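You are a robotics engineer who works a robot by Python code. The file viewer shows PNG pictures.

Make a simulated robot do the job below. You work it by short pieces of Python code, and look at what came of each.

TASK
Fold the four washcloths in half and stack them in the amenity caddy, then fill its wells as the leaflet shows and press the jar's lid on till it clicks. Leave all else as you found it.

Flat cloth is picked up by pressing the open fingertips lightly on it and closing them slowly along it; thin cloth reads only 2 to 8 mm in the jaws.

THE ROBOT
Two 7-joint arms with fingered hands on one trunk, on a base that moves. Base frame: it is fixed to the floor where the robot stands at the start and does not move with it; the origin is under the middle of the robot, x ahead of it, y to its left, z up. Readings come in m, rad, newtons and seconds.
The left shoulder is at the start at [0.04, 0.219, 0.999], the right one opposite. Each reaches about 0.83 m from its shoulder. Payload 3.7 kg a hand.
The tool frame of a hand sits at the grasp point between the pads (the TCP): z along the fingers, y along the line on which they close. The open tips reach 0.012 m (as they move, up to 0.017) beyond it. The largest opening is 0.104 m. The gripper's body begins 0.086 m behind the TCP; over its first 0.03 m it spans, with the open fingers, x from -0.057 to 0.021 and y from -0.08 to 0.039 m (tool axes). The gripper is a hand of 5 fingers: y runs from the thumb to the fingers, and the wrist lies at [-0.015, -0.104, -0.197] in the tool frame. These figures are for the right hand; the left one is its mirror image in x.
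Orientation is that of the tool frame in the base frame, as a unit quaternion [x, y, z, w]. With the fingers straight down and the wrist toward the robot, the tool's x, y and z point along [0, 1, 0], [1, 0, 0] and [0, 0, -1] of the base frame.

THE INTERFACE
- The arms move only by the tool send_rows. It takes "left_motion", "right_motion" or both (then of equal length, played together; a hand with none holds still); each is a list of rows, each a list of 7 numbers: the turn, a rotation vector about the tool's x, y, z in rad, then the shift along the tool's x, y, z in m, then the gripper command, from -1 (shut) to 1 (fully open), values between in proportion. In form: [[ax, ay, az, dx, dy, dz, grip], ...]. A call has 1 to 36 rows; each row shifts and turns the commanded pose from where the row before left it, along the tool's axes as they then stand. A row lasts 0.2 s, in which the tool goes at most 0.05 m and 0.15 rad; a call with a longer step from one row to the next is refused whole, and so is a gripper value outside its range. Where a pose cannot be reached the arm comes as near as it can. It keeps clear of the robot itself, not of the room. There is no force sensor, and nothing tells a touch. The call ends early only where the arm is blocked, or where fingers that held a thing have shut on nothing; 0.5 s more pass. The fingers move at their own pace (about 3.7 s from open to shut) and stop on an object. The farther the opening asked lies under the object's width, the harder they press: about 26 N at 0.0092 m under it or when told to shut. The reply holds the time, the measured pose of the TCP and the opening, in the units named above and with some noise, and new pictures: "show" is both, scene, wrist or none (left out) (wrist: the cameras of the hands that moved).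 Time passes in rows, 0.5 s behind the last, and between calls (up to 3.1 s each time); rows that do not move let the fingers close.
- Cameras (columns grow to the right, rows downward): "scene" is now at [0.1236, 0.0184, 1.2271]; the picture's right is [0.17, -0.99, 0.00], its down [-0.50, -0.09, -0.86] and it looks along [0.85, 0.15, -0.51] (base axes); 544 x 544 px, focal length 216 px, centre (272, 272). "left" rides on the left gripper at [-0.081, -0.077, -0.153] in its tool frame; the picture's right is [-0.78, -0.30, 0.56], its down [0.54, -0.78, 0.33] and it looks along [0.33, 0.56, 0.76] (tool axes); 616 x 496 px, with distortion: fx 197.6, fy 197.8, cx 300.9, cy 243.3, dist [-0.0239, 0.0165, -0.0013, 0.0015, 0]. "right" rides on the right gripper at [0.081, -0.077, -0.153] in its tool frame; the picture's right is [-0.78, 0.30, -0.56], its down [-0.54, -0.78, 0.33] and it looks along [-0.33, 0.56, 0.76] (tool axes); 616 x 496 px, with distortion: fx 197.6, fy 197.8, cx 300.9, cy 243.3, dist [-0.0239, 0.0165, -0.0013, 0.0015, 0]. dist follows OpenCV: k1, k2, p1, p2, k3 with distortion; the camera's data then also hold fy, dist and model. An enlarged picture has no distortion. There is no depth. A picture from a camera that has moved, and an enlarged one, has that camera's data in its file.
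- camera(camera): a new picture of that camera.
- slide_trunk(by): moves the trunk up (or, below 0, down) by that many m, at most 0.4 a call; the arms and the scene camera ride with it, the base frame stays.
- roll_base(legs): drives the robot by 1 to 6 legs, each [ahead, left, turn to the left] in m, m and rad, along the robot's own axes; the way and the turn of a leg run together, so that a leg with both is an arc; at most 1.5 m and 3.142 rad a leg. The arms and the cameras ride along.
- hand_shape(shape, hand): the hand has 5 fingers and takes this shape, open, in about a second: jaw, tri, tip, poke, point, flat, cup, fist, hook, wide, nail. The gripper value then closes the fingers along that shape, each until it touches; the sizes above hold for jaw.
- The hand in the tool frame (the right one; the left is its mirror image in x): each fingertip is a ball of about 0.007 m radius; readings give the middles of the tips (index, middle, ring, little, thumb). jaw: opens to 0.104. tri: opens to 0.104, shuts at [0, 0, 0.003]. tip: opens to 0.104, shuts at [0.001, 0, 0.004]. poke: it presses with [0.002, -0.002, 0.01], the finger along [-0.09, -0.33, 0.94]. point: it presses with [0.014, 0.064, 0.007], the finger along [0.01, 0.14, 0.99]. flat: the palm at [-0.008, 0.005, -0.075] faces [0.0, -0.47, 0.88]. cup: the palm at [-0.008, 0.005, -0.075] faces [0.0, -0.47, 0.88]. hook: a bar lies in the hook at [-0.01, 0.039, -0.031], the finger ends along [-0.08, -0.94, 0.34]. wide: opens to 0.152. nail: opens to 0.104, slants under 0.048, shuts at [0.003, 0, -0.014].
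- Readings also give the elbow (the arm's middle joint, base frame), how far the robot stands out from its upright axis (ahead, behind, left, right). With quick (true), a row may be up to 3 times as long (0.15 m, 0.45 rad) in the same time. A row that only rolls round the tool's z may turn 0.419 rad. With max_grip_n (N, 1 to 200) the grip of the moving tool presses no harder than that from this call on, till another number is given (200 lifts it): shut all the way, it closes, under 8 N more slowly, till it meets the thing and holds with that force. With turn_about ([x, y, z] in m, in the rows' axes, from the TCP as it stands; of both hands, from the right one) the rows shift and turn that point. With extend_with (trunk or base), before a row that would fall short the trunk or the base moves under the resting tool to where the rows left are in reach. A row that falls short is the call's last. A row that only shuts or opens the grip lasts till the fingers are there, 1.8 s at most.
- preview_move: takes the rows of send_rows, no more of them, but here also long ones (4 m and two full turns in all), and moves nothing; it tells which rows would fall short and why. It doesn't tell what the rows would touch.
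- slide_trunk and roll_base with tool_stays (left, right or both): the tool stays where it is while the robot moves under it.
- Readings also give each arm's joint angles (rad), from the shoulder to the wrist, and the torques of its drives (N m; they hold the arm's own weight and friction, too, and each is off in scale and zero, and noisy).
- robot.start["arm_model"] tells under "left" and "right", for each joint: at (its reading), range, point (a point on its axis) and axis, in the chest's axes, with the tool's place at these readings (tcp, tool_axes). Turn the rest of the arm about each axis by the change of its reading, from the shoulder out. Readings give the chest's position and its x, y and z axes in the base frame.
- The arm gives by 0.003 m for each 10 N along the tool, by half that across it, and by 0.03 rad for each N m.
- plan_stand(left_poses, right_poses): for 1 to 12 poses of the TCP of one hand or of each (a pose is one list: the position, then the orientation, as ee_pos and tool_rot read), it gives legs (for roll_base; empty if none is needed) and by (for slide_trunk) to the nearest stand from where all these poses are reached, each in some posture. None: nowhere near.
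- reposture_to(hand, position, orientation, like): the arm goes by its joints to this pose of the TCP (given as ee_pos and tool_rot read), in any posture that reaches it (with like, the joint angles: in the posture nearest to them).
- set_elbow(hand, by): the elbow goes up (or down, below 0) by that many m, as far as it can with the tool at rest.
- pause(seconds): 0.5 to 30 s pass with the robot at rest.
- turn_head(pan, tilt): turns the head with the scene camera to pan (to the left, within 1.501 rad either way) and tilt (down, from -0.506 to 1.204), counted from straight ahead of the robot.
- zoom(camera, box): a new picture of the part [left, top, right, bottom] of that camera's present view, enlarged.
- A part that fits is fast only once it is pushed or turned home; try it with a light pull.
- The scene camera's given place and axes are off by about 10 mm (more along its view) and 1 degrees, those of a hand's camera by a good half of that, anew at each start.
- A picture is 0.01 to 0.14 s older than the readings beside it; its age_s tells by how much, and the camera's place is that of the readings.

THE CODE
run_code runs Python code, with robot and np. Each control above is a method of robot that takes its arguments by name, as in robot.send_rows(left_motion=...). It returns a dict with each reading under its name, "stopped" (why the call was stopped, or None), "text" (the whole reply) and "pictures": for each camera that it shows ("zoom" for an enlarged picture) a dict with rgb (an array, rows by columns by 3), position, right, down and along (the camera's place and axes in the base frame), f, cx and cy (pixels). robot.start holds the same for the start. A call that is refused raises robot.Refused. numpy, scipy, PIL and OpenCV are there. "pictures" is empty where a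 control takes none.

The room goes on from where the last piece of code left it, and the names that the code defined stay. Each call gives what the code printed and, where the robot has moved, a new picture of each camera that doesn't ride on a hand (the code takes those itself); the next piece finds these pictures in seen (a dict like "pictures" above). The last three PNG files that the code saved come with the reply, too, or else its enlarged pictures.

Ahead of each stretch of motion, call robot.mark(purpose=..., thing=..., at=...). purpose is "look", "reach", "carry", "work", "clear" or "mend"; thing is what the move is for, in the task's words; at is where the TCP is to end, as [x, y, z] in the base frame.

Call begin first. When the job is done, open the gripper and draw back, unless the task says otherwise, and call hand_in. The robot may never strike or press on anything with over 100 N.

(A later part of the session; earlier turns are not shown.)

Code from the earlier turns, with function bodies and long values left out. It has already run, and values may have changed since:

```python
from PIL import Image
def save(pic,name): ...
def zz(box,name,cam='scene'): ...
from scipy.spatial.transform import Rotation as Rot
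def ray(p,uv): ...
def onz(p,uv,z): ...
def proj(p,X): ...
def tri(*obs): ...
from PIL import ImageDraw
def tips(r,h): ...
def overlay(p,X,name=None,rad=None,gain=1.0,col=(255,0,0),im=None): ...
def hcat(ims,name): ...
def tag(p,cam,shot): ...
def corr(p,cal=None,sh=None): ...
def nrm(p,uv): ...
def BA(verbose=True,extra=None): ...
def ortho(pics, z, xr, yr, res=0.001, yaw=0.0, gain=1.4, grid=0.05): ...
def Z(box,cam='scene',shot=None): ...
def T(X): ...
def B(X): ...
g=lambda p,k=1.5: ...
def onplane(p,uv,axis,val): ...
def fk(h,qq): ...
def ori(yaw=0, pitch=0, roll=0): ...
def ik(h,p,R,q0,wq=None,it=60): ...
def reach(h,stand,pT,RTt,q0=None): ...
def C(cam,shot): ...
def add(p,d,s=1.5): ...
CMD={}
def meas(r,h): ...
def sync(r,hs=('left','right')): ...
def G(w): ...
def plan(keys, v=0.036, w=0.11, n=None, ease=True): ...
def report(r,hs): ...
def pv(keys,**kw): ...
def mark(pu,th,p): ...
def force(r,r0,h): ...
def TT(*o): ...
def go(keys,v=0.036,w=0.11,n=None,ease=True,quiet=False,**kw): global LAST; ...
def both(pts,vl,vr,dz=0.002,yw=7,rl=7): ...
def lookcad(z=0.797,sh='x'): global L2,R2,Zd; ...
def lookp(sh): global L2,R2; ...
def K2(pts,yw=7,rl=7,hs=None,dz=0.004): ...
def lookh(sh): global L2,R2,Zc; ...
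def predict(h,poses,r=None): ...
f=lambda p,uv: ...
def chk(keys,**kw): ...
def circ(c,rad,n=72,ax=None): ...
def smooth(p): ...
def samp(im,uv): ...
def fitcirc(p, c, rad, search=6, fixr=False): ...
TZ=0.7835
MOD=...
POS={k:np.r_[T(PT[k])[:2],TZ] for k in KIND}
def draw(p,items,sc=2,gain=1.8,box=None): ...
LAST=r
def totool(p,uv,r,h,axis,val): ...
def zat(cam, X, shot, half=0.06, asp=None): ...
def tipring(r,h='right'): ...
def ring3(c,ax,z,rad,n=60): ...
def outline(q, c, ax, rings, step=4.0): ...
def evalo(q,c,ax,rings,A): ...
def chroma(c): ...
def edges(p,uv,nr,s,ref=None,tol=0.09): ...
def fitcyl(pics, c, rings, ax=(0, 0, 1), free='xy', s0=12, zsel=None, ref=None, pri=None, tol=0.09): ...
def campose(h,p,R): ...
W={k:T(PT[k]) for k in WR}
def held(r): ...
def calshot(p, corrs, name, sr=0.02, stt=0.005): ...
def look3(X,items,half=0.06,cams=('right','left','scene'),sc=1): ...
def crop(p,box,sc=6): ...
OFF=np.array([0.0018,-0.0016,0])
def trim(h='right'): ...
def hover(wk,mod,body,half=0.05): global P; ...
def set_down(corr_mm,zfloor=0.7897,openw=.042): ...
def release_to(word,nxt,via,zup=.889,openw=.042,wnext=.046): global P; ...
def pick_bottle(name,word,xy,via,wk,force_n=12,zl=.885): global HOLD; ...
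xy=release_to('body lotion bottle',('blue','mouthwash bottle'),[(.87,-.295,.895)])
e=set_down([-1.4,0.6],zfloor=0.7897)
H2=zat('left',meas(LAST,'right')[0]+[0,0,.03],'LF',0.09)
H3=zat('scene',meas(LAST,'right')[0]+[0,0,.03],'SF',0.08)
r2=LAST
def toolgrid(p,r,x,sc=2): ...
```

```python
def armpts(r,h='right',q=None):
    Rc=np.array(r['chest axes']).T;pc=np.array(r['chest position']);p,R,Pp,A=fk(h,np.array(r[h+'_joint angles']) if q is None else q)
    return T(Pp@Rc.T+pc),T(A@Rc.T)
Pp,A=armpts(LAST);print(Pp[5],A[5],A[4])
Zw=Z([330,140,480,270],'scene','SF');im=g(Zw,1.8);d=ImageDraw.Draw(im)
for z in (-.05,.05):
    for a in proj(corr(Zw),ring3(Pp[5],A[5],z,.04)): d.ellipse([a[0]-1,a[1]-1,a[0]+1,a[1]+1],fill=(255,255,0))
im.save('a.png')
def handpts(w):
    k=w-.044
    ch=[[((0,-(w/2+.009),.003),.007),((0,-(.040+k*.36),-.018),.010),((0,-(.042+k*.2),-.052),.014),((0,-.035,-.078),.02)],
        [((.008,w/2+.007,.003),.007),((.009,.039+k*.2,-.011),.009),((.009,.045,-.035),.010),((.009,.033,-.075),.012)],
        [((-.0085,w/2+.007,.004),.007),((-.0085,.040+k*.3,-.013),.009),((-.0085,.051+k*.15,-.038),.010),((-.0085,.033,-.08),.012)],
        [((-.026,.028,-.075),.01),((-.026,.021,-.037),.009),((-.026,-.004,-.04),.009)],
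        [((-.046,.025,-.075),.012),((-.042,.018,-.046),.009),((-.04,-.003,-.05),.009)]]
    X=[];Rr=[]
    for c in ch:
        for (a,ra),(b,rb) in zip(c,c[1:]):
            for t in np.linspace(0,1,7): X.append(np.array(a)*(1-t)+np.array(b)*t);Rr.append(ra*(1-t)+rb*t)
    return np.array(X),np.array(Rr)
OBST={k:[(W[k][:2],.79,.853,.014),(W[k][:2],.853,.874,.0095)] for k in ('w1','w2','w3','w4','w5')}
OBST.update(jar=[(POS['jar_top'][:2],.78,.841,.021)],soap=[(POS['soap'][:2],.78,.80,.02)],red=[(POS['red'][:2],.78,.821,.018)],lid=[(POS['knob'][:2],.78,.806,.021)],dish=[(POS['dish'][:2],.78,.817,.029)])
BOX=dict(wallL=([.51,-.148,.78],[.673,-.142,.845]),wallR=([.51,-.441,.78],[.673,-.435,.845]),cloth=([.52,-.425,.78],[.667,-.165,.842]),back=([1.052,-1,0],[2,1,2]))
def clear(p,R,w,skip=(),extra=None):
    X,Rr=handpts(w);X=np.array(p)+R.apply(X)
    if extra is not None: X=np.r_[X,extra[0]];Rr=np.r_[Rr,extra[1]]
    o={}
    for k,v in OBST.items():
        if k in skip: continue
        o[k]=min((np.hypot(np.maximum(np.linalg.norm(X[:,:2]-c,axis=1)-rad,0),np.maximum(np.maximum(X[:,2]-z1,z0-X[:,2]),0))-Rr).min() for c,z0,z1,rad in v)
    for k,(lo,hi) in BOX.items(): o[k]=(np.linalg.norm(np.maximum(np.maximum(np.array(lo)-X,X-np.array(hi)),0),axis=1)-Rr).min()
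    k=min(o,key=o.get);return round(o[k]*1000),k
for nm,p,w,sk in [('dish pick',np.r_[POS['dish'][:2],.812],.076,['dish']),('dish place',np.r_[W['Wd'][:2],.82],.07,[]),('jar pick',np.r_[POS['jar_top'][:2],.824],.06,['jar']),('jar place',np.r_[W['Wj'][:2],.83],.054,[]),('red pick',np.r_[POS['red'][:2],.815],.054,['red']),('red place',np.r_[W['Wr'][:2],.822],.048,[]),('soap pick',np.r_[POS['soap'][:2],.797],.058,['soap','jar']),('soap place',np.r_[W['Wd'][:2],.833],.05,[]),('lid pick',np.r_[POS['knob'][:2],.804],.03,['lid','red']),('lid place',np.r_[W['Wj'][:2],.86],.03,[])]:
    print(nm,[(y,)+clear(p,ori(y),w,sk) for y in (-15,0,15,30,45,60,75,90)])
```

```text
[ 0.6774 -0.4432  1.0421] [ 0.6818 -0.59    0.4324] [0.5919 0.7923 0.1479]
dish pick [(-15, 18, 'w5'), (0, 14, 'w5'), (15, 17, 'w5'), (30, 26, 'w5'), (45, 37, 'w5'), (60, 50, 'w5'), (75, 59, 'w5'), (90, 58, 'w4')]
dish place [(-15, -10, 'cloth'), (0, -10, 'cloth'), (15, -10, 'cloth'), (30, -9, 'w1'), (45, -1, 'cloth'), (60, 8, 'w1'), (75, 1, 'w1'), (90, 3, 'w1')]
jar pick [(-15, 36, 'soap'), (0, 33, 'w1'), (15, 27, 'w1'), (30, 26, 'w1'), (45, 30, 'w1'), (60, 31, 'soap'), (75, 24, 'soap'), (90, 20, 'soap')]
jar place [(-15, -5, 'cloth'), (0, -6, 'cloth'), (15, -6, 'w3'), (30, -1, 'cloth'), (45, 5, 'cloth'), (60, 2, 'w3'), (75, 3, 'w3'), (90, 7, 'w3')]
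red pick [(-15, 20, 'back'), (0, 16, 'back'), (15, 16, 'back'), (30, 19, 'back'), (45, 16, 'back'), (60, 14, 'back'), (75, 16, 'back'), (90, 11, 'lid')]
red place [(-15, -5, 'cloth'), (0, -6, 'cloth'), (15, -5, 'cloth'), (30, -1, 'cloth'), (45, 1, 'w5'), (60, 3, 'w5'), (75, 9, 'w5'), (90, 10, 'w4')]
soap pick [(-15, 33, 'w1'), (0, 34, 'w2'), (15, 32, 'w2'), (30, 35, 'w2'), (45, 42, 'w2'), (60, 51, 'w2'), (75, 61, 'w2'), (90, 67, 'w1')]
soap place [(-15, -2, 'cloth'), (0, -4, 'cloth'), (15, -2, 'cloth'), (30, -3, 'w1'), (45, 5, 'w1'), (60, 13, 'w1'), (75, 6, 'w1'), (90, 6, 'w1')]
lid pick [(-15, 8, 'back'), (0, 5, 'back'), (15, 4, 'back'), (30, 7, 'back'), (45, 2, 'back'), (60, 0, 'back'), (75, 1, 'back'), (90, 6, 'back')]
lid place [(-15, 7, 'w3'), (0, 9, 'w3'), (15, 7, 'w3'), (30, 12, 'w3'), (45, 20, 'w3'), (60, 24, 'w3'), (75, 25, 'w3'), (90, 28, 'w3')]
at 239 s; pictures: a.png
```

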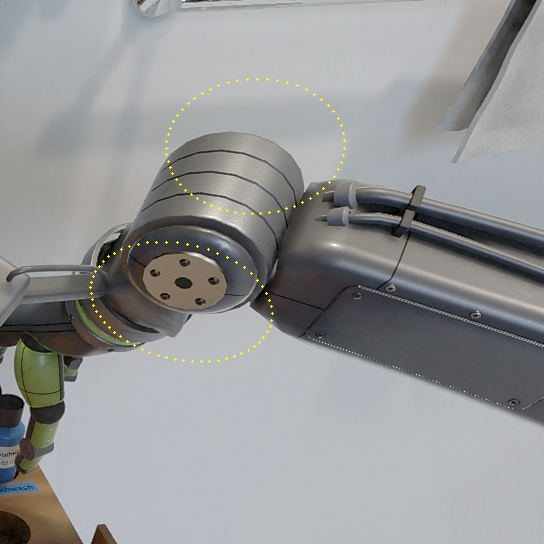

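```python
def pathclear(keys,skip=(),held_=None,**kw):
    po=plan(keys,**kw)[1]['right'];out=[];sh=[]
    for (p0,Ra,g0),(p1,Rb,g1) in zip(po,po[1:]):
        for t in (0.5,1):
            p=p0*(1-t)+p1*t;R=Ra*Rot.from_rotvec((Ra.inv()*Rb).as_rotvec()*t);w=(g1+1)/2*.104 if held_ is None else held_[1]*2
            ex=None
            if held_ is not None:
                X=np.concatenate([circ(p+[0,0,held_[0]+z],held_[1],16) for z in (0,held_[2]/2,held_[2])]+[circ(p+[0,0,held_[0]],held_[1]/2,8)]);ex=(X,np.zeros(len(X)))
            out.append(clear(p,R,w,skip,ex))
            wr=p+R.apply([-.015,-.104,-.197]);sh.append(np.hypot(max(.775-wr[0],0),max(1.18-wr[2],0))-.046)
    i=int(np.argmin([o[0] for o in out]));print('clear',out[i],'at',i/2,'of',len(po)-1,'end',out[-1],'shelf %.3f'%min(sh))
PS=look3(POS['dish']+[0,0,.02],[(MOD['dish'],POS['dish'])],cams=('left','scene'))
OD=ori(60)
t=POS['dish']+OFF;p=CMD['right'][0]
keys={'right':[((p[0],p[1],.889),None,G(.048)),((.835,-.408,.892),ori(40),G(.068)),((t[0],t[1],.84),OD,G(.076))]}
vv=[.02,.03,.02]
pathclear(keys,skip=['w5'],v=vv);chk(keys,v=vv);pv(keys,v=vv)
po=plan(keys,v=vv)[1]['right'];print([clear(a,b,(c+1)*.052) for a,b,c in po])
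```

```text
clear (18, 'dish') at 11.5 of 12 end (18, 'dish') shelf 0.046
right handle 1.042 table 0.198 maxv -0.609 ikerr 0.0000 end elbow [ 0.56 -0.61  0.98] margins [1.46 1.1  1.33 0.47 1.04 0.63 2.22]
12 rows: every row is in reach
right fingertips at the last pose, as now bent (base frame): [[0.939, -0.167, 0.836], [0.956, -0.172, 0.836], [0.961, -0.211, 0.896], [0.971, -0.215, 0.902], [0.931, -0.226, 0.837]]
[(9, 'w5'), (10, 'w5'), (14, 'w5'), (18, 'w5'), (17, 'w5'), (12, 'w5'), (10, 'w5'), (15, 'w5'), (24, 'w5'), (33, 'w5'), (40, 'dish'), (25, 'dish'), (18, 'dish')]
at 239 s; pictures: scene, a.png
```

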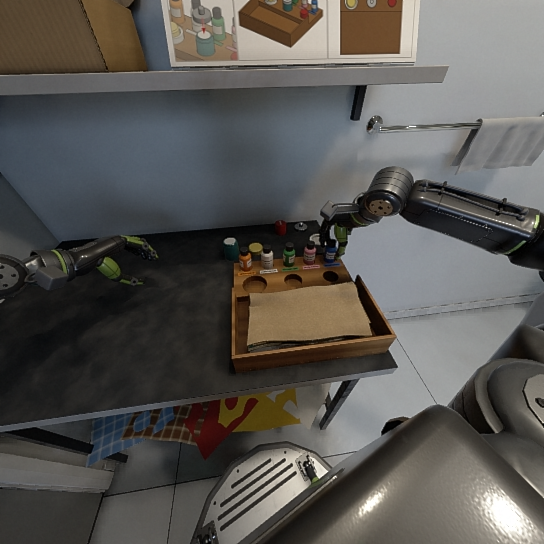

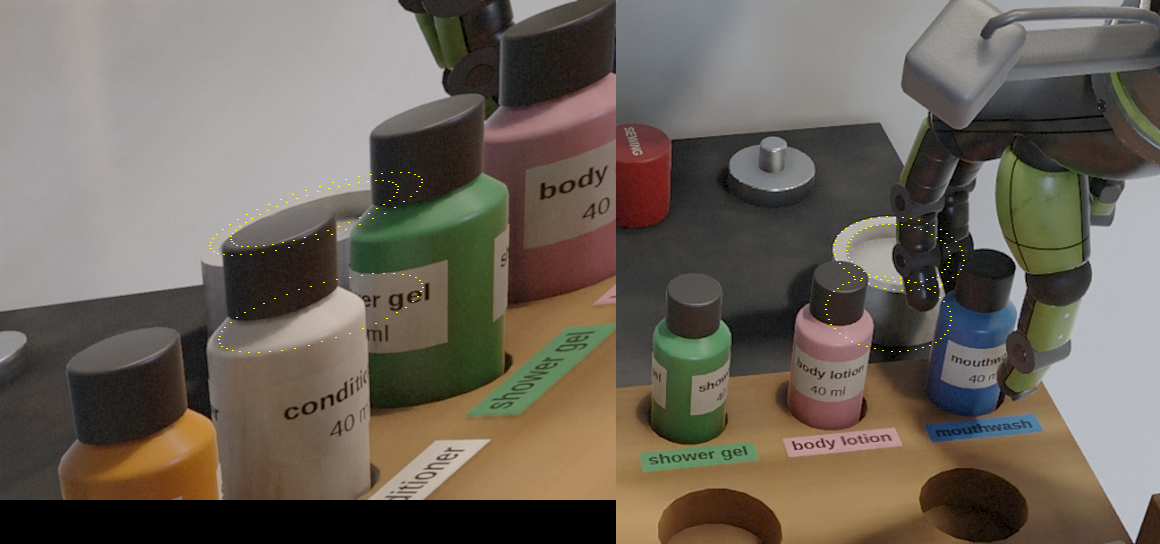

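```python
mark('reach','soap dish',(t[0],t[1],.81))
keys['right'][-1]=((t[0]+.002,t[1]-.001,.84),OD,G(.076))
r=go(keys,v=vv)
MOD['dish']=[(0,.029),(.0305,.029),(.0305,.023)];POS['dish']=np.array([.869,-.407,TZ])
P=look3(POS['dish']+[0,0,.02],[(MOD['dish'],POS['dish'])],half=.06)
DISH=[(0,.029),(.0305,.029)]
print(fitcyl([P['right']],POS['dish']+OFF,DISH,s0=10),fitcyl([P['scene']],POS['dish'],DISH,s0=6),fitcyl([P['scene'],P['left']],POS['dish'],DISH,s0=6,free='xyz'))
for h in (.030,.032): print(h,[(T(x[0]),x[1]) for x in [fitcirc(P['right'],B(POS['dish']+OFF+[0,0,h]),.023,8),fitcirc(P['scene'],B(POS['dish']+[0,0,h]),.023,4)]])
```

```text
right p [ 0.8705 -0.409   0.8394] err [-0.5 -0.2 -0.6] rot [ 0.  -0.3  0.2] w 0.0746 elb [ 0.56 -0.61  0.99] q [1.41, 1.2, -1.2, 1.3, 1.83, -1.23, -0.65]
t 241.8 stopped None chest z 0.9989
(array([ 0.8733, -0.4099,  0.7835]), array([-0., -0.,  1.]), [0.36]) (array([ 0.8732, -0.408 ,  0.7835]), array([0., 0., 1.]), [0.48]) (array([ 0.8713, -0.4068,  0.7822]), array([ 0., -0.,  1.]), [0.31, 0.4])
0.03 [(array([ 0.8731, -0.4087,  0.8135]), np.float64(0.023362479704566765)), (array([ 0.8721, -0.4087,  0.8135]), np.float64(0.02425409367353825))]
0.032 [(array([ 0.8732, -0.4089,  0.8155]), np.float64(0.02430994969477872)), (array([ 0.8693, -0.4076,  0.8155]), np.float64(0.02413175224944797))]
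at 242 s; pictures: scene, a.png
```

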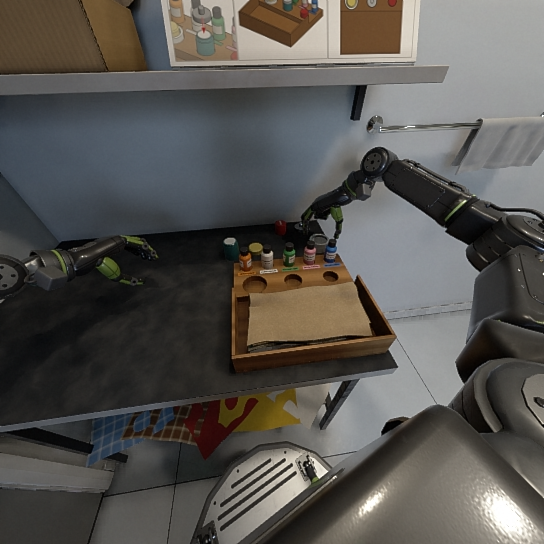

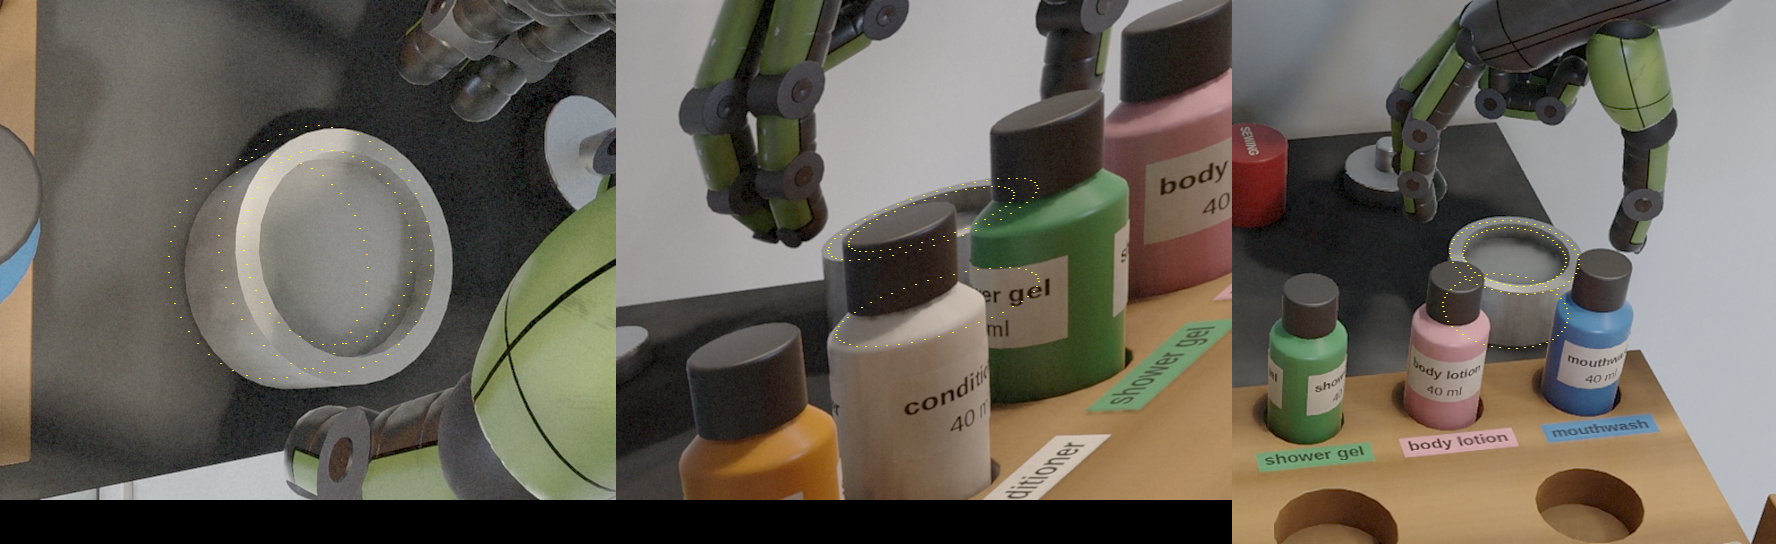

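```python
r=go({'right':[((.8732,-.4092,.810),None,G(.072))]},n=[3],max_grip_n=15)
r=go({'right':[(None,None,-1)]},n=[1]);print(r['right_fingertips'])
HOLD=np.array([0,0,TZ-meas(r,'right')[0][2]])-OFF
t=W['Wd']+OFF
keys={'right':[((.872,-.409,.87),None,None),((.85,-.385,.915),None,None),((.735,-.225,.915),None,None),((t[0],t[1],.885),None,None),((t[0],t[1],.8165-HOLD[2]),None,None)]}
vv=[.02,.025,.036,.02,.014]
pathclear(keys,skip=['dish'],held_=(HOLD[2],.029,.03),v=vv);chk(keys,v=vv);pv(keys,v=vv)
P=look3(POS['dish']+[0,0,.02],[(MOD['dish'],held(LAST))],half=.06)
```

```text
right p [ 0.873  -0.4095  0.8094] err [-0.2 -0.3 -0.6] rot [0. 0. 0.] w 0.0719 elb [ 0.56 -0.61  0.98] q [1.34, 1.2, -1.21, 1.29, 1.84, -1.17, -0.68]
t 243.0 stopped None chest z 0.9991
right p [ 0.8732 -0.4093  0.8098] err [-0.  -0.1 -0.2] rot [ 0.1 -0.1  0. ] w 0.0508 elb [ 0.56 -0.61  0.98] q [1.34, 1.19, -1.21, 1.29, 1.84, -1.17, -0.68]
t 244.7 stopped None chest z 0.9991
[[0.0091, 0.0322, 0.0041], [-0.0088, 0.0324, 0.004], [-0.0253, -0.0076, -0.0608], [-0.0366, -0.0065, -0.0669], [0.0, -0.0351, 0.0027]]
clear (14, 'w1') at 19.5 of 20 end (14, 'w1') shelf 0.022
right handle 1.005 table 0.193 maxv -0.565 ikerr 0.0000 end elbow [ 0.59 -0.57  0.99] margins [1.37 1.38 1.26 0.47 1.03 0.63 2.33]
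20 rows: every row is in reach
right fingertips at the last pose, as now bent (base frame): [[0.74, 0.007, 0.838], [0.756, 0.001, 0.838], [0.761, -0.041, 0.903], [0.771, -0.045, 0.909], [0.729, -0.061, 0.839]]
at 245 s; pictures: scene, a.png
```

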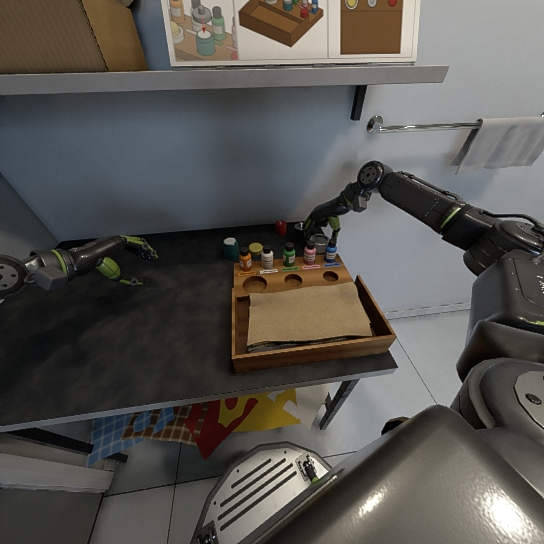

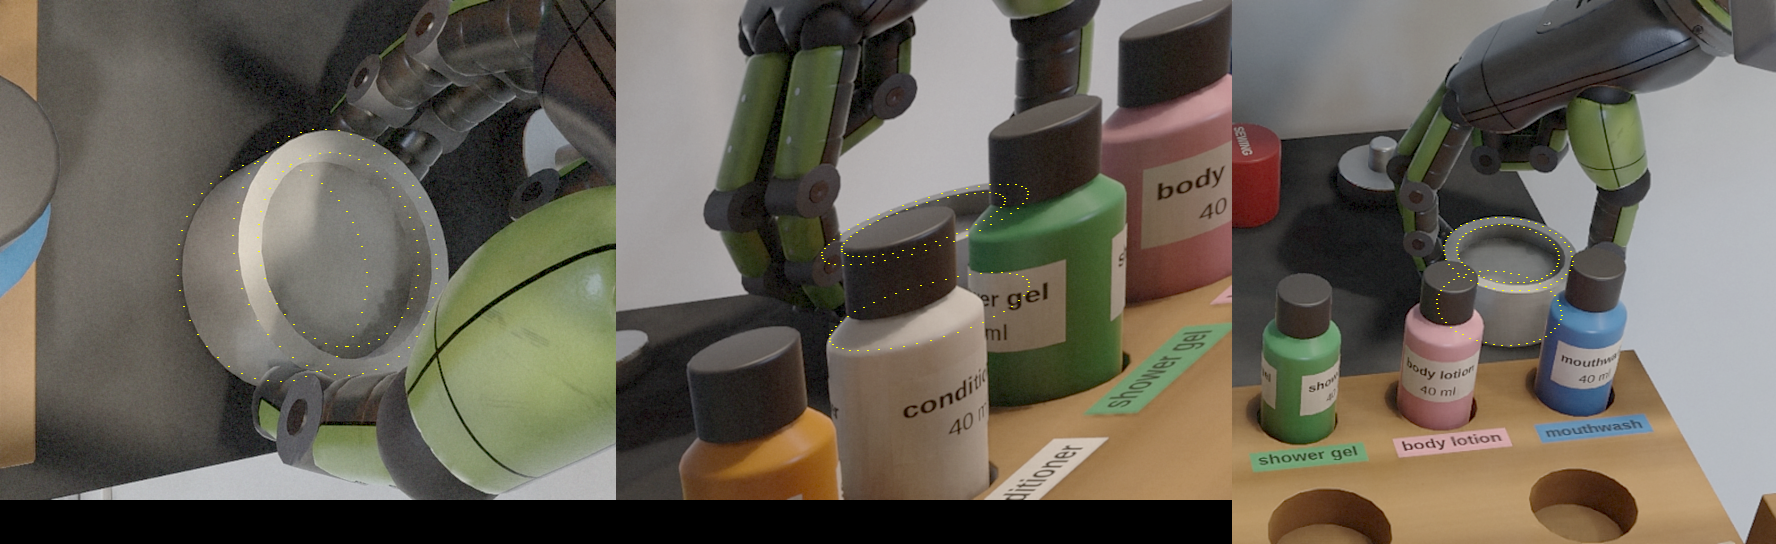

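```python
mark('carry','soap dish',(t[0],t[1],.822))
r=go(keys,v=vv)
d=hover('Wd',MOD['dish'],DISH,half=.06)
```

```text
right p [ 0.7126 -0.1962  0.8422] err [-0.7 -0.1 -0.6] rot [ 0.2 -0.1  0.2] w 0.0505 elb [ 0.59 -0.57  0.99] q [1.49, 1.05, -1.33, 2.06, 1.41, -1.12, 0.34]
t 249.2 stopped None chest z 0.9996
foot minus well (left+scene) mm [-2.   0.1  5.3] axis [-0.0777 -0.0483  0.9958] [0.41, 0.56]
own camera mm [-2.2  1.1  5.6] [0.27]
at 249 s; pictures: scene, a.png
```

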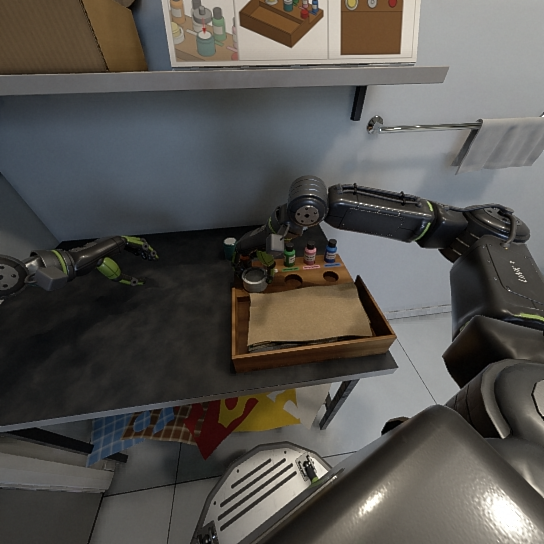

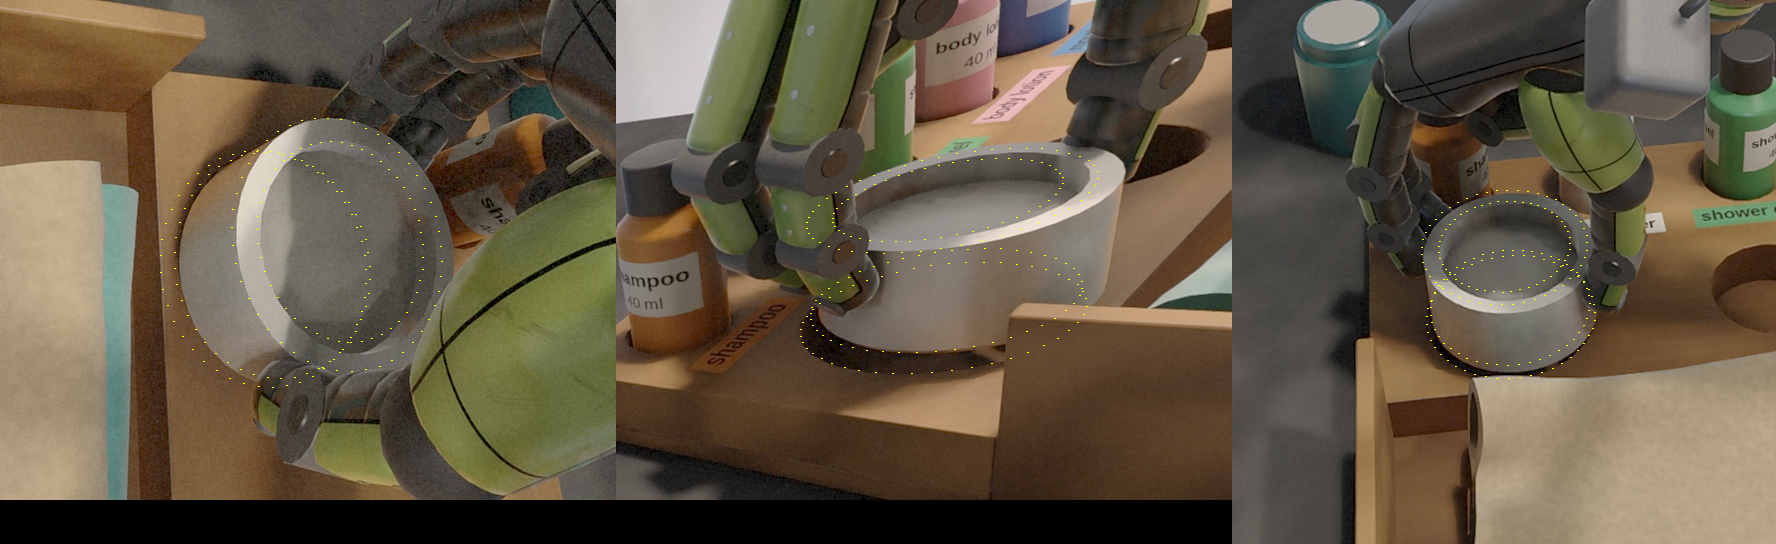

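```python
p=CMD['right'][0]+[.0026,0,0];print(clear(np.r_[p[:2],.8222],OD,.066,['dish']))
e=set_down([2.6,0.0],zfloor=0.8222+HOLD[2])
P=look3(W['Wd']+[0,0,.02],[(MOD['dish'],held(LAST)),([(0,.031)],W['Wd'])],half=0.06)
```

```text
(8, 'w1')
right p [ 0.7157 -0.1957  0.8222] err [-0.2  0.4  0. ] rot [ 0.2 -0.1  0.2] w 0.0505 elb [ 0.59 -0.57  0.98] q [1.45, 1.05, -1.35, 2.05, 1.37, -1.08, 0.33]
t 250.5 stopped None chest z 0.9996
[ 1.4  2.8 -0.2] 0.0
at 250 s; pictures: scene, a.png
```

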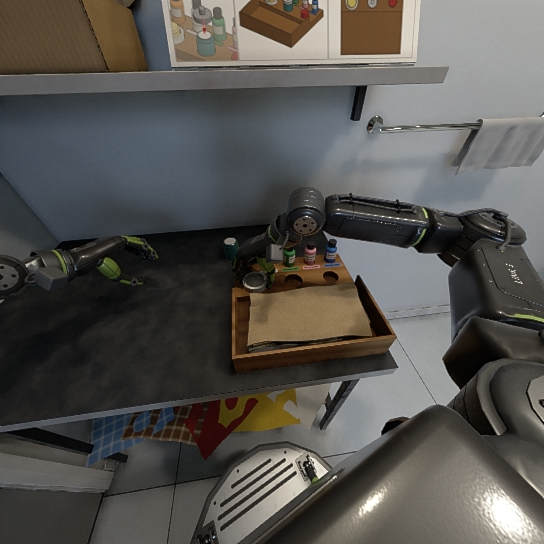

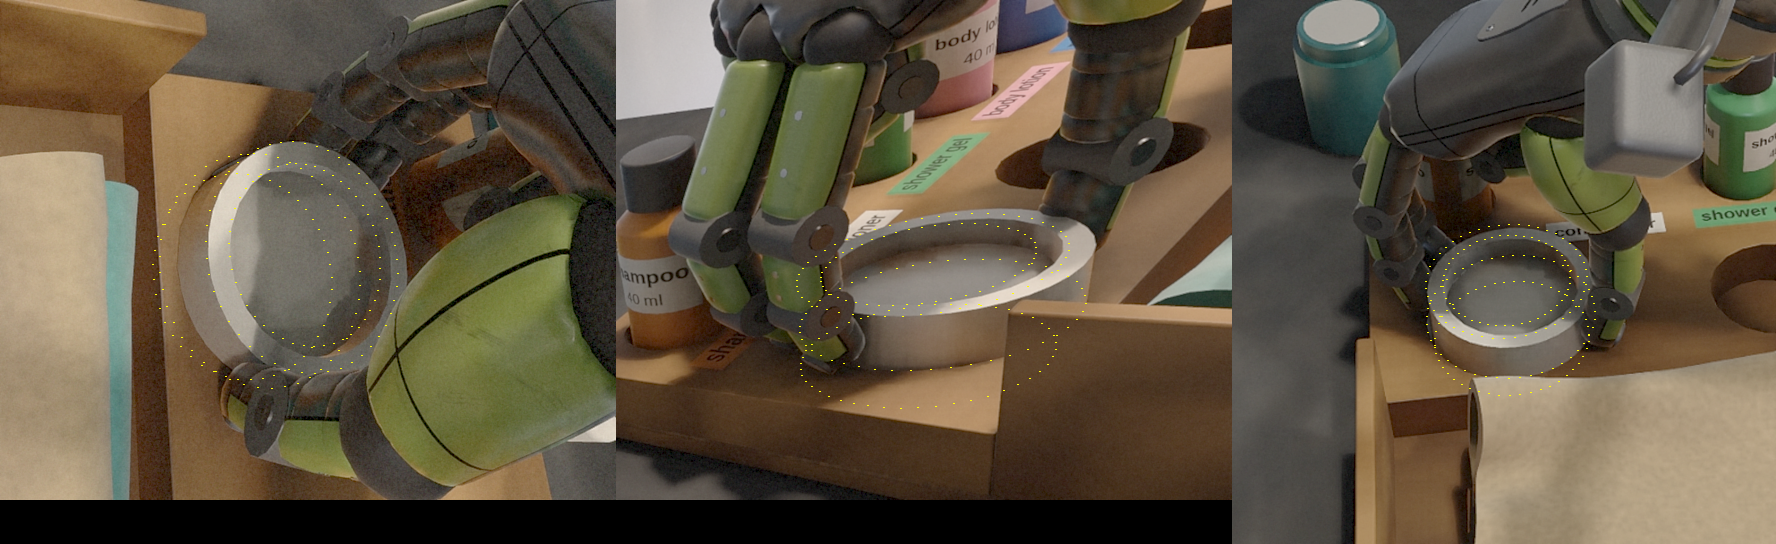

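```python
p=CMD['right'][0];mark('clear','soap dish',(p[0],p[1],.89))
go({'right':[(None,None,G(.066)),(None,None,None)]},n=[1,1],quiet=True)
OBST['dish']=[(W['Wd'][:2],.79,.821,.029)]
t=POS['jar_top']+OFF;OJ=ori(40)
keys={'right':[((p[0],p[1],.885),None,None),((.785,-.165,.897),ori(50),G(.062)),((t[0],t[1],.875),OJ,G(.06)),((t[0],t[1],.858),None,None)]}
vv=[.02,.034,.034,.016]
pathclear(keys,skip=['dish'],v=vv);chk(keys,v=vv)
mark('reach','jar',(t[0],t[1],.825))
r=go(keys,v=vv)
JAR=[(0,.021),(.048,.021)]
P=look3(POS['jar_top']+[0,0,.03],[(MOD['jar'],POS['jar_top'])],half=.06)
print(t,fitcyl([P['right']],t,JAR,s0=8),fitcyl([P['scene'],P['left']],POS['jar_top'],JAR,s0=6,free='xyz'))
Zd=zat('scene',W['Wd'],'SF',.06);draw(Zd,[(MOD['dish'][1:],np.r_[W['Wd'][:2],.7897])],sc=1).save('b.png')
```

```text
clear (10, 'w1') at 0.0 of 12 end (15, 'jar') shelf 0.046
right handle 0.912 table 0.202 maxv -0.459 ikerr 0.0000 end elbow [ 0.64 -0.46  1.  ] margins [1.36 1.05 1.19 0.47 1.36 0.76 2.58]
right p [ 0.8657 -0.136   0.8577] err [-0.4  0.9 -0.3] rot [ 0.  -0.2  0.3] w 0.0611 elb [ 0.64 -0.46  1.  ] q [1.56, 0.66, -1.38, 1.41, 1.28, -1.16, 0.42]
t 255.0 stopped None chest z 1.0003
[ 0.8661 -0.1369  0.7835] (array([ 0.8681, -0.1371,  0.7835]), array([-0., -0.,  1.]), [0.39]) (array([ 0.8635, -0.1348,  0.7836]), array([-0., -0.,  1.]), [0.5, 0.46])
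at 255 s; pictures: scene, a.png, b.png
```

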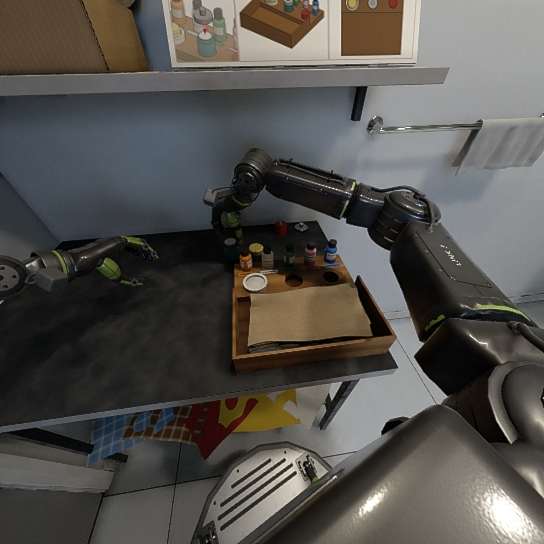

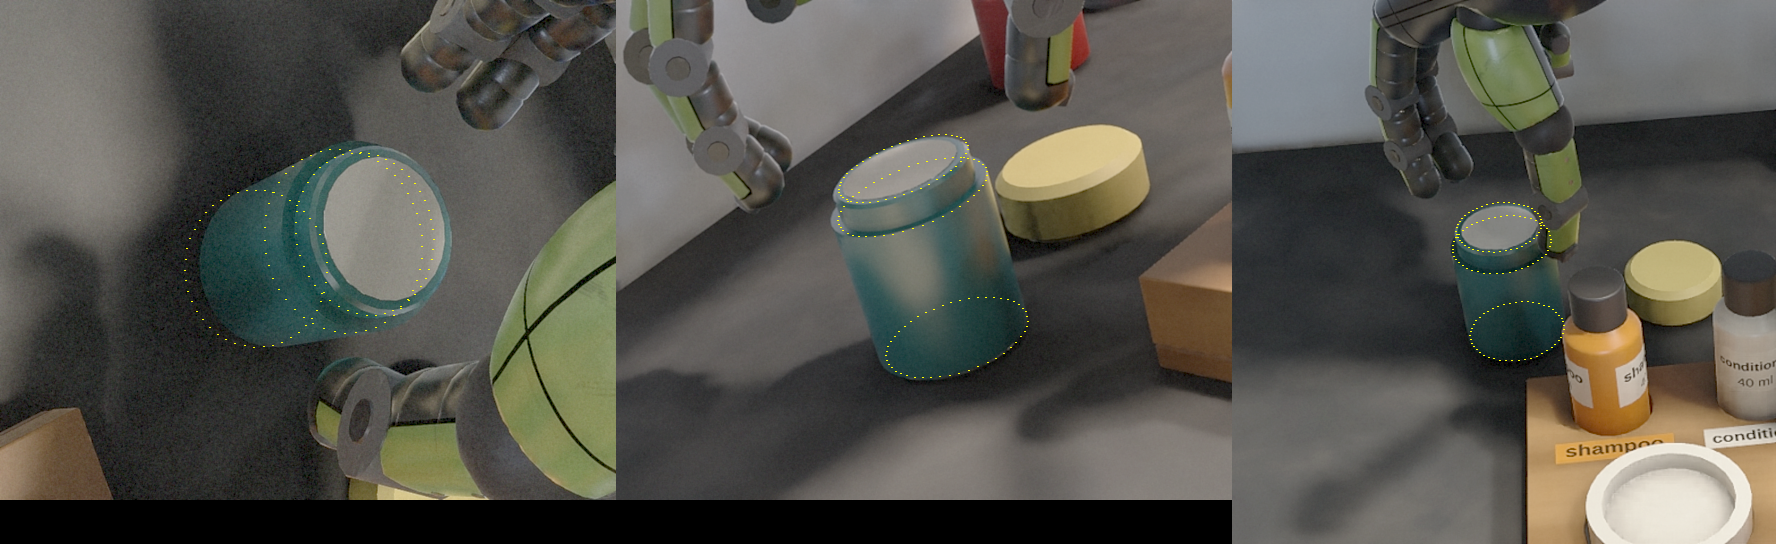

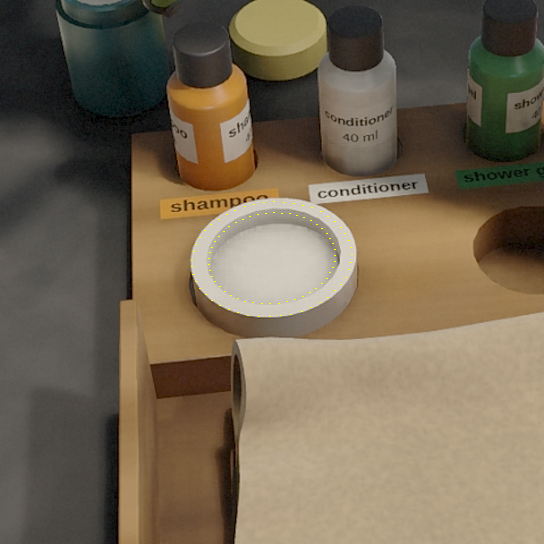

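```python
print([(y,)+clear(np.r_[W['Wj'][:2],.8325],ori(y),.052,['jar']) for y in range(40,111,10)])
r=go({'right':[((.868,-.137,.826),None,G(.056))]},n=[3],max_grip_n=14)
r=go({'right':[(None,None,-1)]},n=[1]);print(r['right_fingertips'])
OFF2=np.array([.0038,-.0018,0])
HOLD=np.array([0,0,TZ-meas(r,'right')[0][2]])-OFF2
t=W['Wj']+OFF2;OJ2=ori(95)
keys={'right':[((.866,-.137,.885),None,None),((.825,-.145,.925),ori(50),None),((.735,-.25,.925),ori(85),None),((t[0],t[1],.895),OJ2,None),((t[0],t[1],.8165-HOLD[2]),None,None)]}
vv=[.02,.025,.034,.02,.014]
pathclear(keys,skip=['jar'],held_=(HOLD[2],.021,.057),v=vv);chk(keys,v=vv);pv(keys,v=vv)
```

```text
[(40, 4, 'cloth'), (50, 7, 'w3'), (60, 3, 'w3'), (70, 2, 'w3'), (80, 5, 'w3'), (90, 8, 'w3'), (100, 9, 'w3'), (110, 12, 'w3')]
right p [ 0.867  -0.1367  0.8257] err [-1.   0.3 -0.3] rot [ 0.  -0.2  0.2] w 0.0551 elb [ 0.64 -0.46  0.99] q [1.5, 0.67, -1.39, 1.42, 1.24, -1.1, 0.43]
t 256.1 stopped None chest z 1.0003
right p [ 0.8671 -0.1362  0.8253] err [-0.9  0.8 -0.7] rot [ 0.  -0.2  0.2] w 0.0353 elb [ 0.64 -0.46  0.99] q [1.5, 0.67, -1.39, 1.42, 1.24, -1.1, 0.43]
t 257.6 stopped None chest z 1.0003
[[0.0086, 0.0233, 0.0039], [-0.0073, 0.0255, 0.004], [-0.0249, -0.007, -0.0603], [-0.0357, -0.0072, -0.0658], [0.0008, -0.0274, 0.0027]]
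clear (9, 'w1') at 7.0 of 18 end (26, 'w3') shelf 0.012
right handle 0.911 table 0.199 maxv -0.458 ikerr 0.0000 end elbow [ 0.55 -0.61  0.98] margins [1.32 1.05 1.19 0.7  0.85 0.58 2.28]
18 rows: every row is in reach
right fingertips at the last pose, as now bent (base frame): [[0.748, -0.102, 0.854], [0.764, -0.096, 0.854], [0.79, -0.121, 0.918], [0.8, -0.117, 0.924], [0.772, -0.148, 0.855]]
at 258 s; pictures: scene
```

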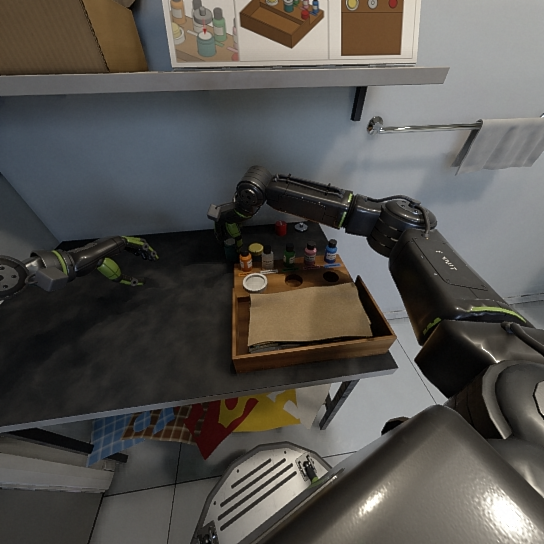

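```python
import inspect
print(HOLD, OFF2, t, keys, vv)
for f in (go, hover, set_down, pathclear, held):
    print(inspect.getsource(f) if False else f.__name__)
print(OBST)
print(T(LAST['right']['ee_pos']) if 'right' in LAST else LAST.keys())
```

```text
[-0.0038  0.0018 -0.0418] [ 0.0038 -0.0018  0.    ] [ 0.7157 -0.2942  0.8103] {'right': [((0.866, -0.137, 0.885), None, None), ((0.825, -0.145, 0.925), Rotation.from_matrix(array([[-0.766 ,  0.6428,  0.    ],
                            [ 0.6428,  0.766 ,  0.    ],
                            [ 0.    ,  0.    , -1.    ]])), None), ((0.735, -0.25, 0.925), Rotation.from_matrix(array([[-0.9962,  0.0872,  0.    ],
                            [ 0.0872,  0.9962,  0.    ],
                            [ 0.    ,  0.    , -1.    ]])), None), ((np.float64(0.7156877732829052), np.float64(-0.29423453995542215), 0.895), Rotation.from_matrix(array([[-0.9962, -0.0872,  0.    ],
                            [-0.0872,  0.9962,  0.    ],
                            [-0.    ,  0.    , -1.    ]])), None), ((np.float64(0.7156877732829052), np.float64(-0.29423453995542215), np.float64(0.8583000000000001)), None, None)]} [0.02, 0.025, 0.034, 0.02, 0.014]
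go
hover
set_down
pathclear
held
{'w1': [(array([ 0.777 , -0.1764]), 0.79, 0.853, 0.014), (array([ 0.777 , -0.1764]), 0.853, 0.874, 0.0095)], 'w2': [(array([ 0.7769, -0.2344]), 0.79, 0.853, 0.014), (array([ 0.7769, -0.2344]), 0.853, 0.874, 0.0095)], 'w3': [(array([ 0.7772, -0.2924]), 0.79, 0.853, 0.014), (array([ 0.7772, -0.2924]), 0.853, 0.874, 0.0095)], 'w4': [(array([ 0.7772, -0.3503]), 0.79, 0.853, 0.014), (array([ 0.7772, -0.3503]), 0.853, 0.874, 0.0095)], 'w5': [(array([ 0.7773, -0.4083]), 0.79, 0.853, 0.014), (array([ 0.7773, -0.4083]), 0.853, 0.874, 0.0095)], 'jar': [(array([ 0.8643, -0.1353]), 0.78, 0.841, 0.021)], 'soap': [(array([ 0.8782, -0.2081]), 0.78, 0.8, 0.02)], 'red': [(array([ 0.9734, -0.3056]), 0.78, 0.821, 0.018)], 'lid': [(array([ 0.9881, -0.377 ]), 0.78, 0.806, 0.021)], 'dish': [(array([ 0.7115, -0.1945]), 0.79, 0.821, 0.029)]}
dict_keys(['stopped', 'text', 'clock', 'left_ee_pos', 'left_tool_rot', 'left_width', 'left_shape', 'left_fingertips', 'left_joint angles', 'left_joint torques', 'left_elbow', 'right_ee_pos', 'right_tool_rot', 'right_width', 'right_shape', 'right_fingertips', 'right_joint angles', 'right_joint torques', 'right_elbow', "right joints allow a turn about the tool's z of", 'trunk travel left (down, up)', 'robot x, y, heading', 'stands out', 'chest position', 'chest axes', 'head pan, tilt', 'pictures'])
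at 258 s; pictures: none, as the robot has not moved
```

```python
keys={'right':[((.864,-.136,.875),None,None),((.80,-.128,.915),ori(50),None),((.735,-.165,.918),ori(68),None),((.718,-.25,.91),ori(88),None),((t[0],t[1],.89),OJ2,None),((t[0],t[1],.8165-HOLD[2]),None,None)]}
vv=[.02,.025,.03,.03,.02,.014]
print(pv(keys,v=vv))
print(chk(keys,v=vv))
print(pathclear(keys,skip=['jar'],held_=(HOLD[2],.021,.057),v=vv))
```

```text
20 rows: every row is in reach
right fingertips at the last pose, as now bent (base frame): [[0.748, -0.102, 0.854], [0.764, -0.096, 0.854], [0.79, -0.121, 0.918], [0.8, -0.117, 0.924], [0.772, -0.148, 0.855]]
None
right handle 0.913 table 0.200 maxv -0.459 ikerr 0.0000 end elbow [ 0.55 -0.61  0.98] margins [1.33 1.06 1.19 0.69 0.85 0.61 2.28]
None
clear (7, 'w1') at 8.0 of 20 end (26, 'w3') shelf 0.028
None
at 258 s; pictures: scene
```

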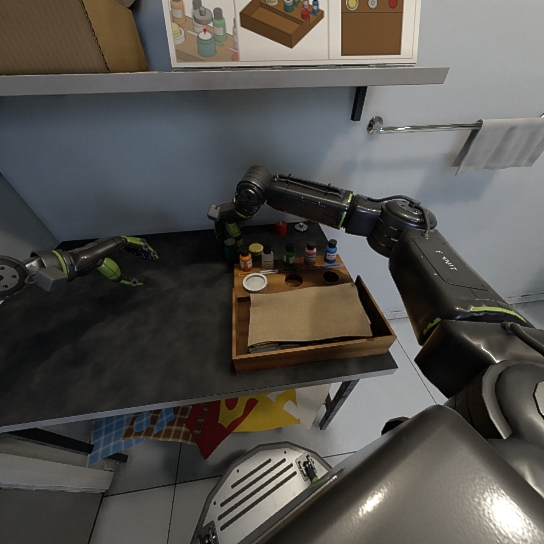

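```python
for ks in ([(.864,-.134,.885),(.80,-.115,.925),(.725,-.16,.925),(.716,-.25,.915)],[(.864,-.134,.89),(.80,-.12,.93),(.725,-.165,.93),(.716,-.25,.915)]):
    keys={'right':[(ks[0],None,None),(ks[1],ori(50),None),(ks[2],ori(68),None),(ks[3],ori(88),None),((t[0],t[1],.89),OJ2,None),((t[0],t[1],.8165-HOLD[2]),None,None)]}
    pv(keys,v=vv); pathclear(keys,skip=['jar'],held_=(HOLD[2],.021,.057),v=vv)
```

```text
20 rows: every row is in reach
right fingertips at the last pose, as now bent (base frame): [[0.748, -0.102, 0.854], [0.764, -0.096, 0.854], [0.79, -0.121, 0.918], [0.8, -0.117, 0.924], [0.772, -0.148, 0.855]]
clear (21, 'w1') at 8.0 of 20 end (26, 'w3') shelf 0.018
21 rows: every row is in reach
right fingertips at the last pose, as now bent (base frame): [[0.748, -0.102, 0.854], [0.764, -0.096, 0.854], [0.79, -0.121, 0.918], [0.8, -0.117, 0.924], [0.772, -0.148, 0.855]]
clear (20, 'w1') at 9.0 of 21 end (26, 'w3') shelf 0.013
at 258 s; pictures: scene
```

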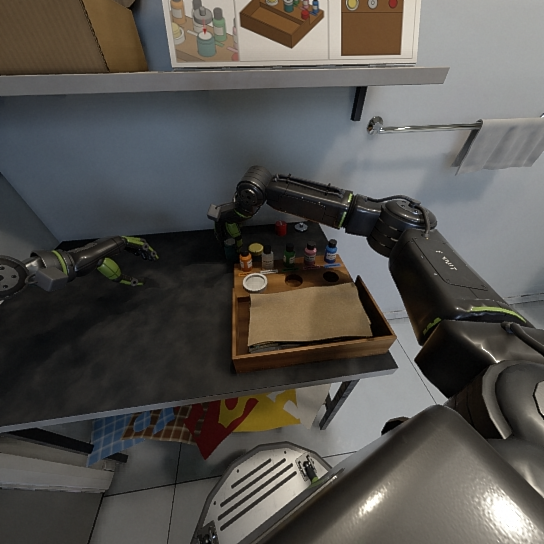

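```python
ks=[(.864,-.134,.885),(.80,-.115,.925),(.725,-.16,.925),(.716,-.25,.915)]
keys={'right':[(ks[0],None,None),(ks[1],ori(50),None),(ks[2],ori(68),None),(ks[3],ori(88),None),((t[0],t[1],.89),OJ2,None),((t[0],t[1],.8165-HOLD[2]),None,None)]}
mark('carry','jar',(t[0],t[1],.832))
r=go(keys,v=vv)
hover('Wj',MOD['jar'],JAR,half=.06)
```

```text
right p [ 0.7151 -0.2946  0.859 ] err [-0.6 -0.4  0.7] rot [-0.2 -0.1  0. ] w 0.0356 elb [ 0.55 -0.61  0.98] q [1.37, 1.22, -1.13, 1.82, 1.98, -1.34, -0.71]
t 262.1 stopped None chest z 0.9985
foot minus well (left+scene) mm [ 1.4 -3.   5.7] axis [-0.0096  0.0314  0.9995] [0.38, 0.3]
own camera mm [-1.3 -0.4  6.9] [0.21]
at 262 s; pictures: scene, a.png
```

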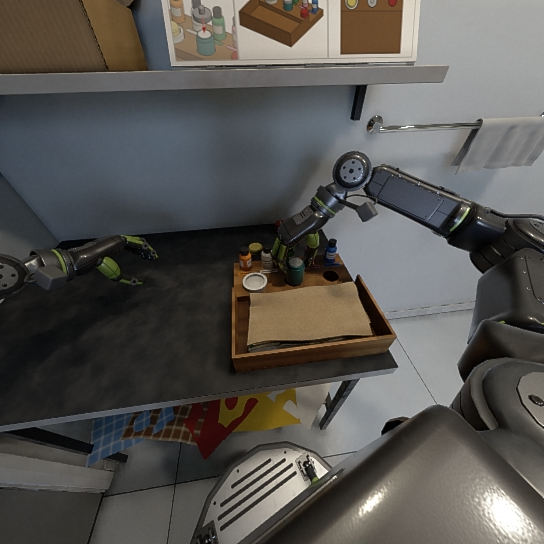

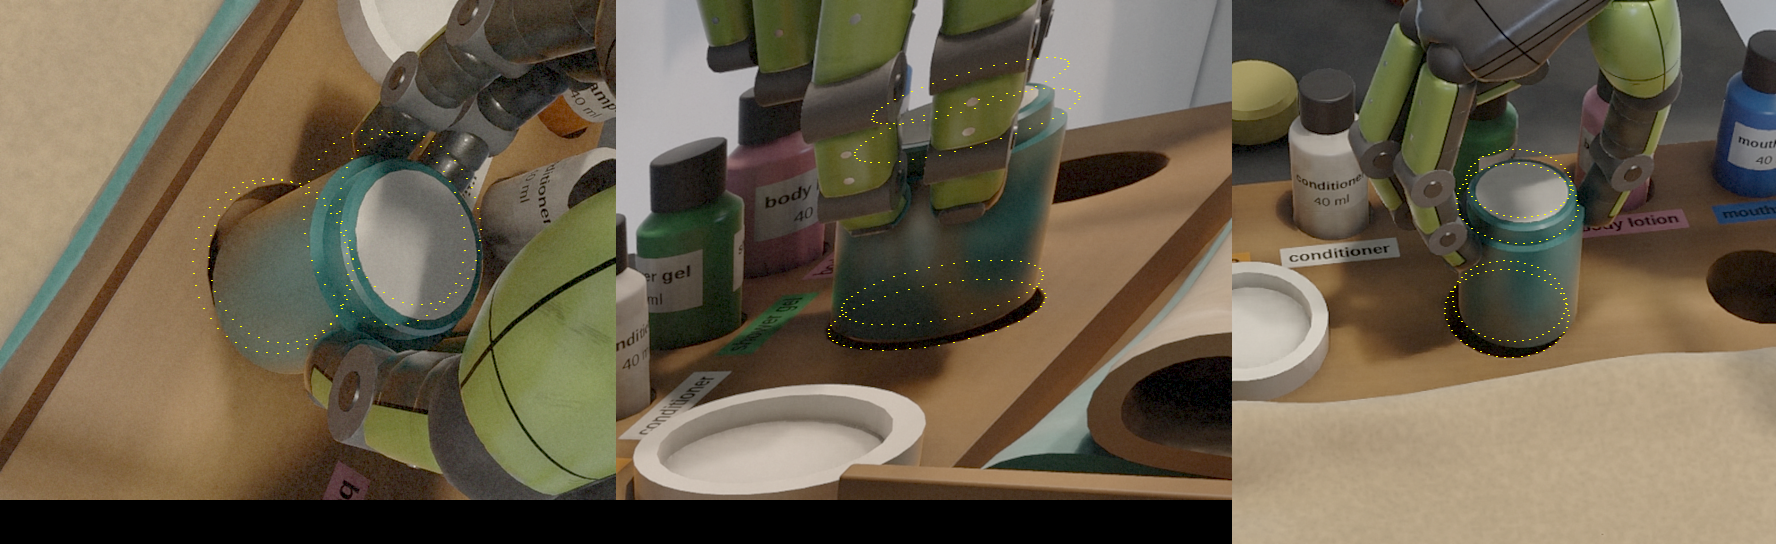

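```python
print(MOD['jar'])
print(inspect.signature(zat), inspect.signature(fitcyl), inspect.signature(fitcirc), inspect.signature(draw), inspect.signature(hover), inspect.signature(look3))
X=np.array([.712,-.2924,.838])
PJ={}
for cam in ('right','left','scene'):
    try:
        PJ[cam]=zat(cam,X,None,.045)
    except Exception as e:
        print(cam,e)
for k,p in PJ.items(): print(k,p['rgb'].shape,T(p['position']))
from PIL import Image
Image.fromarray(g(PJ['right'],1.3)).resize((992,992) if False else (PJ['right']['rgb'].shape[1]*2,PJ['right']['rgb'].shape[0]*2)).save('a.png') if isinstance(g(PJ['right'],1.3),np.ndarray) else print(type(g(PJ['right'],1.3)))
```

```text
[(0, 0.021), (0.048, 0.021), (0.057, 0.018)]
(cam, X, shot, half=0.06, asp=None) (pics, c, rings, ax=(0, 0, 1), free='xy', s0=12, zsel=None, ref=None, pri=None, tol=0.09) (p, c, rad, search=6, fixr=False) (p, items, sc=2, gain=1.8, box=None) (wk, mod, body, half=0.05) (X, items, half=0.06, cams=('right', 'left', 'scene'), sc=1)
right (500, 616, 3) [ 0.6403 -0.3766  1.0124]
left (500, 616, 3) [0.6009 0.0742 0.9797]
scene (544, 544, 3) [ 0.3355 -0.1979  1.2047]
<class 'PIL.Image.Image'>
at 262 s; pictures: 591_zoom.png, 593_zoom.png, 595_zoom.png
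```

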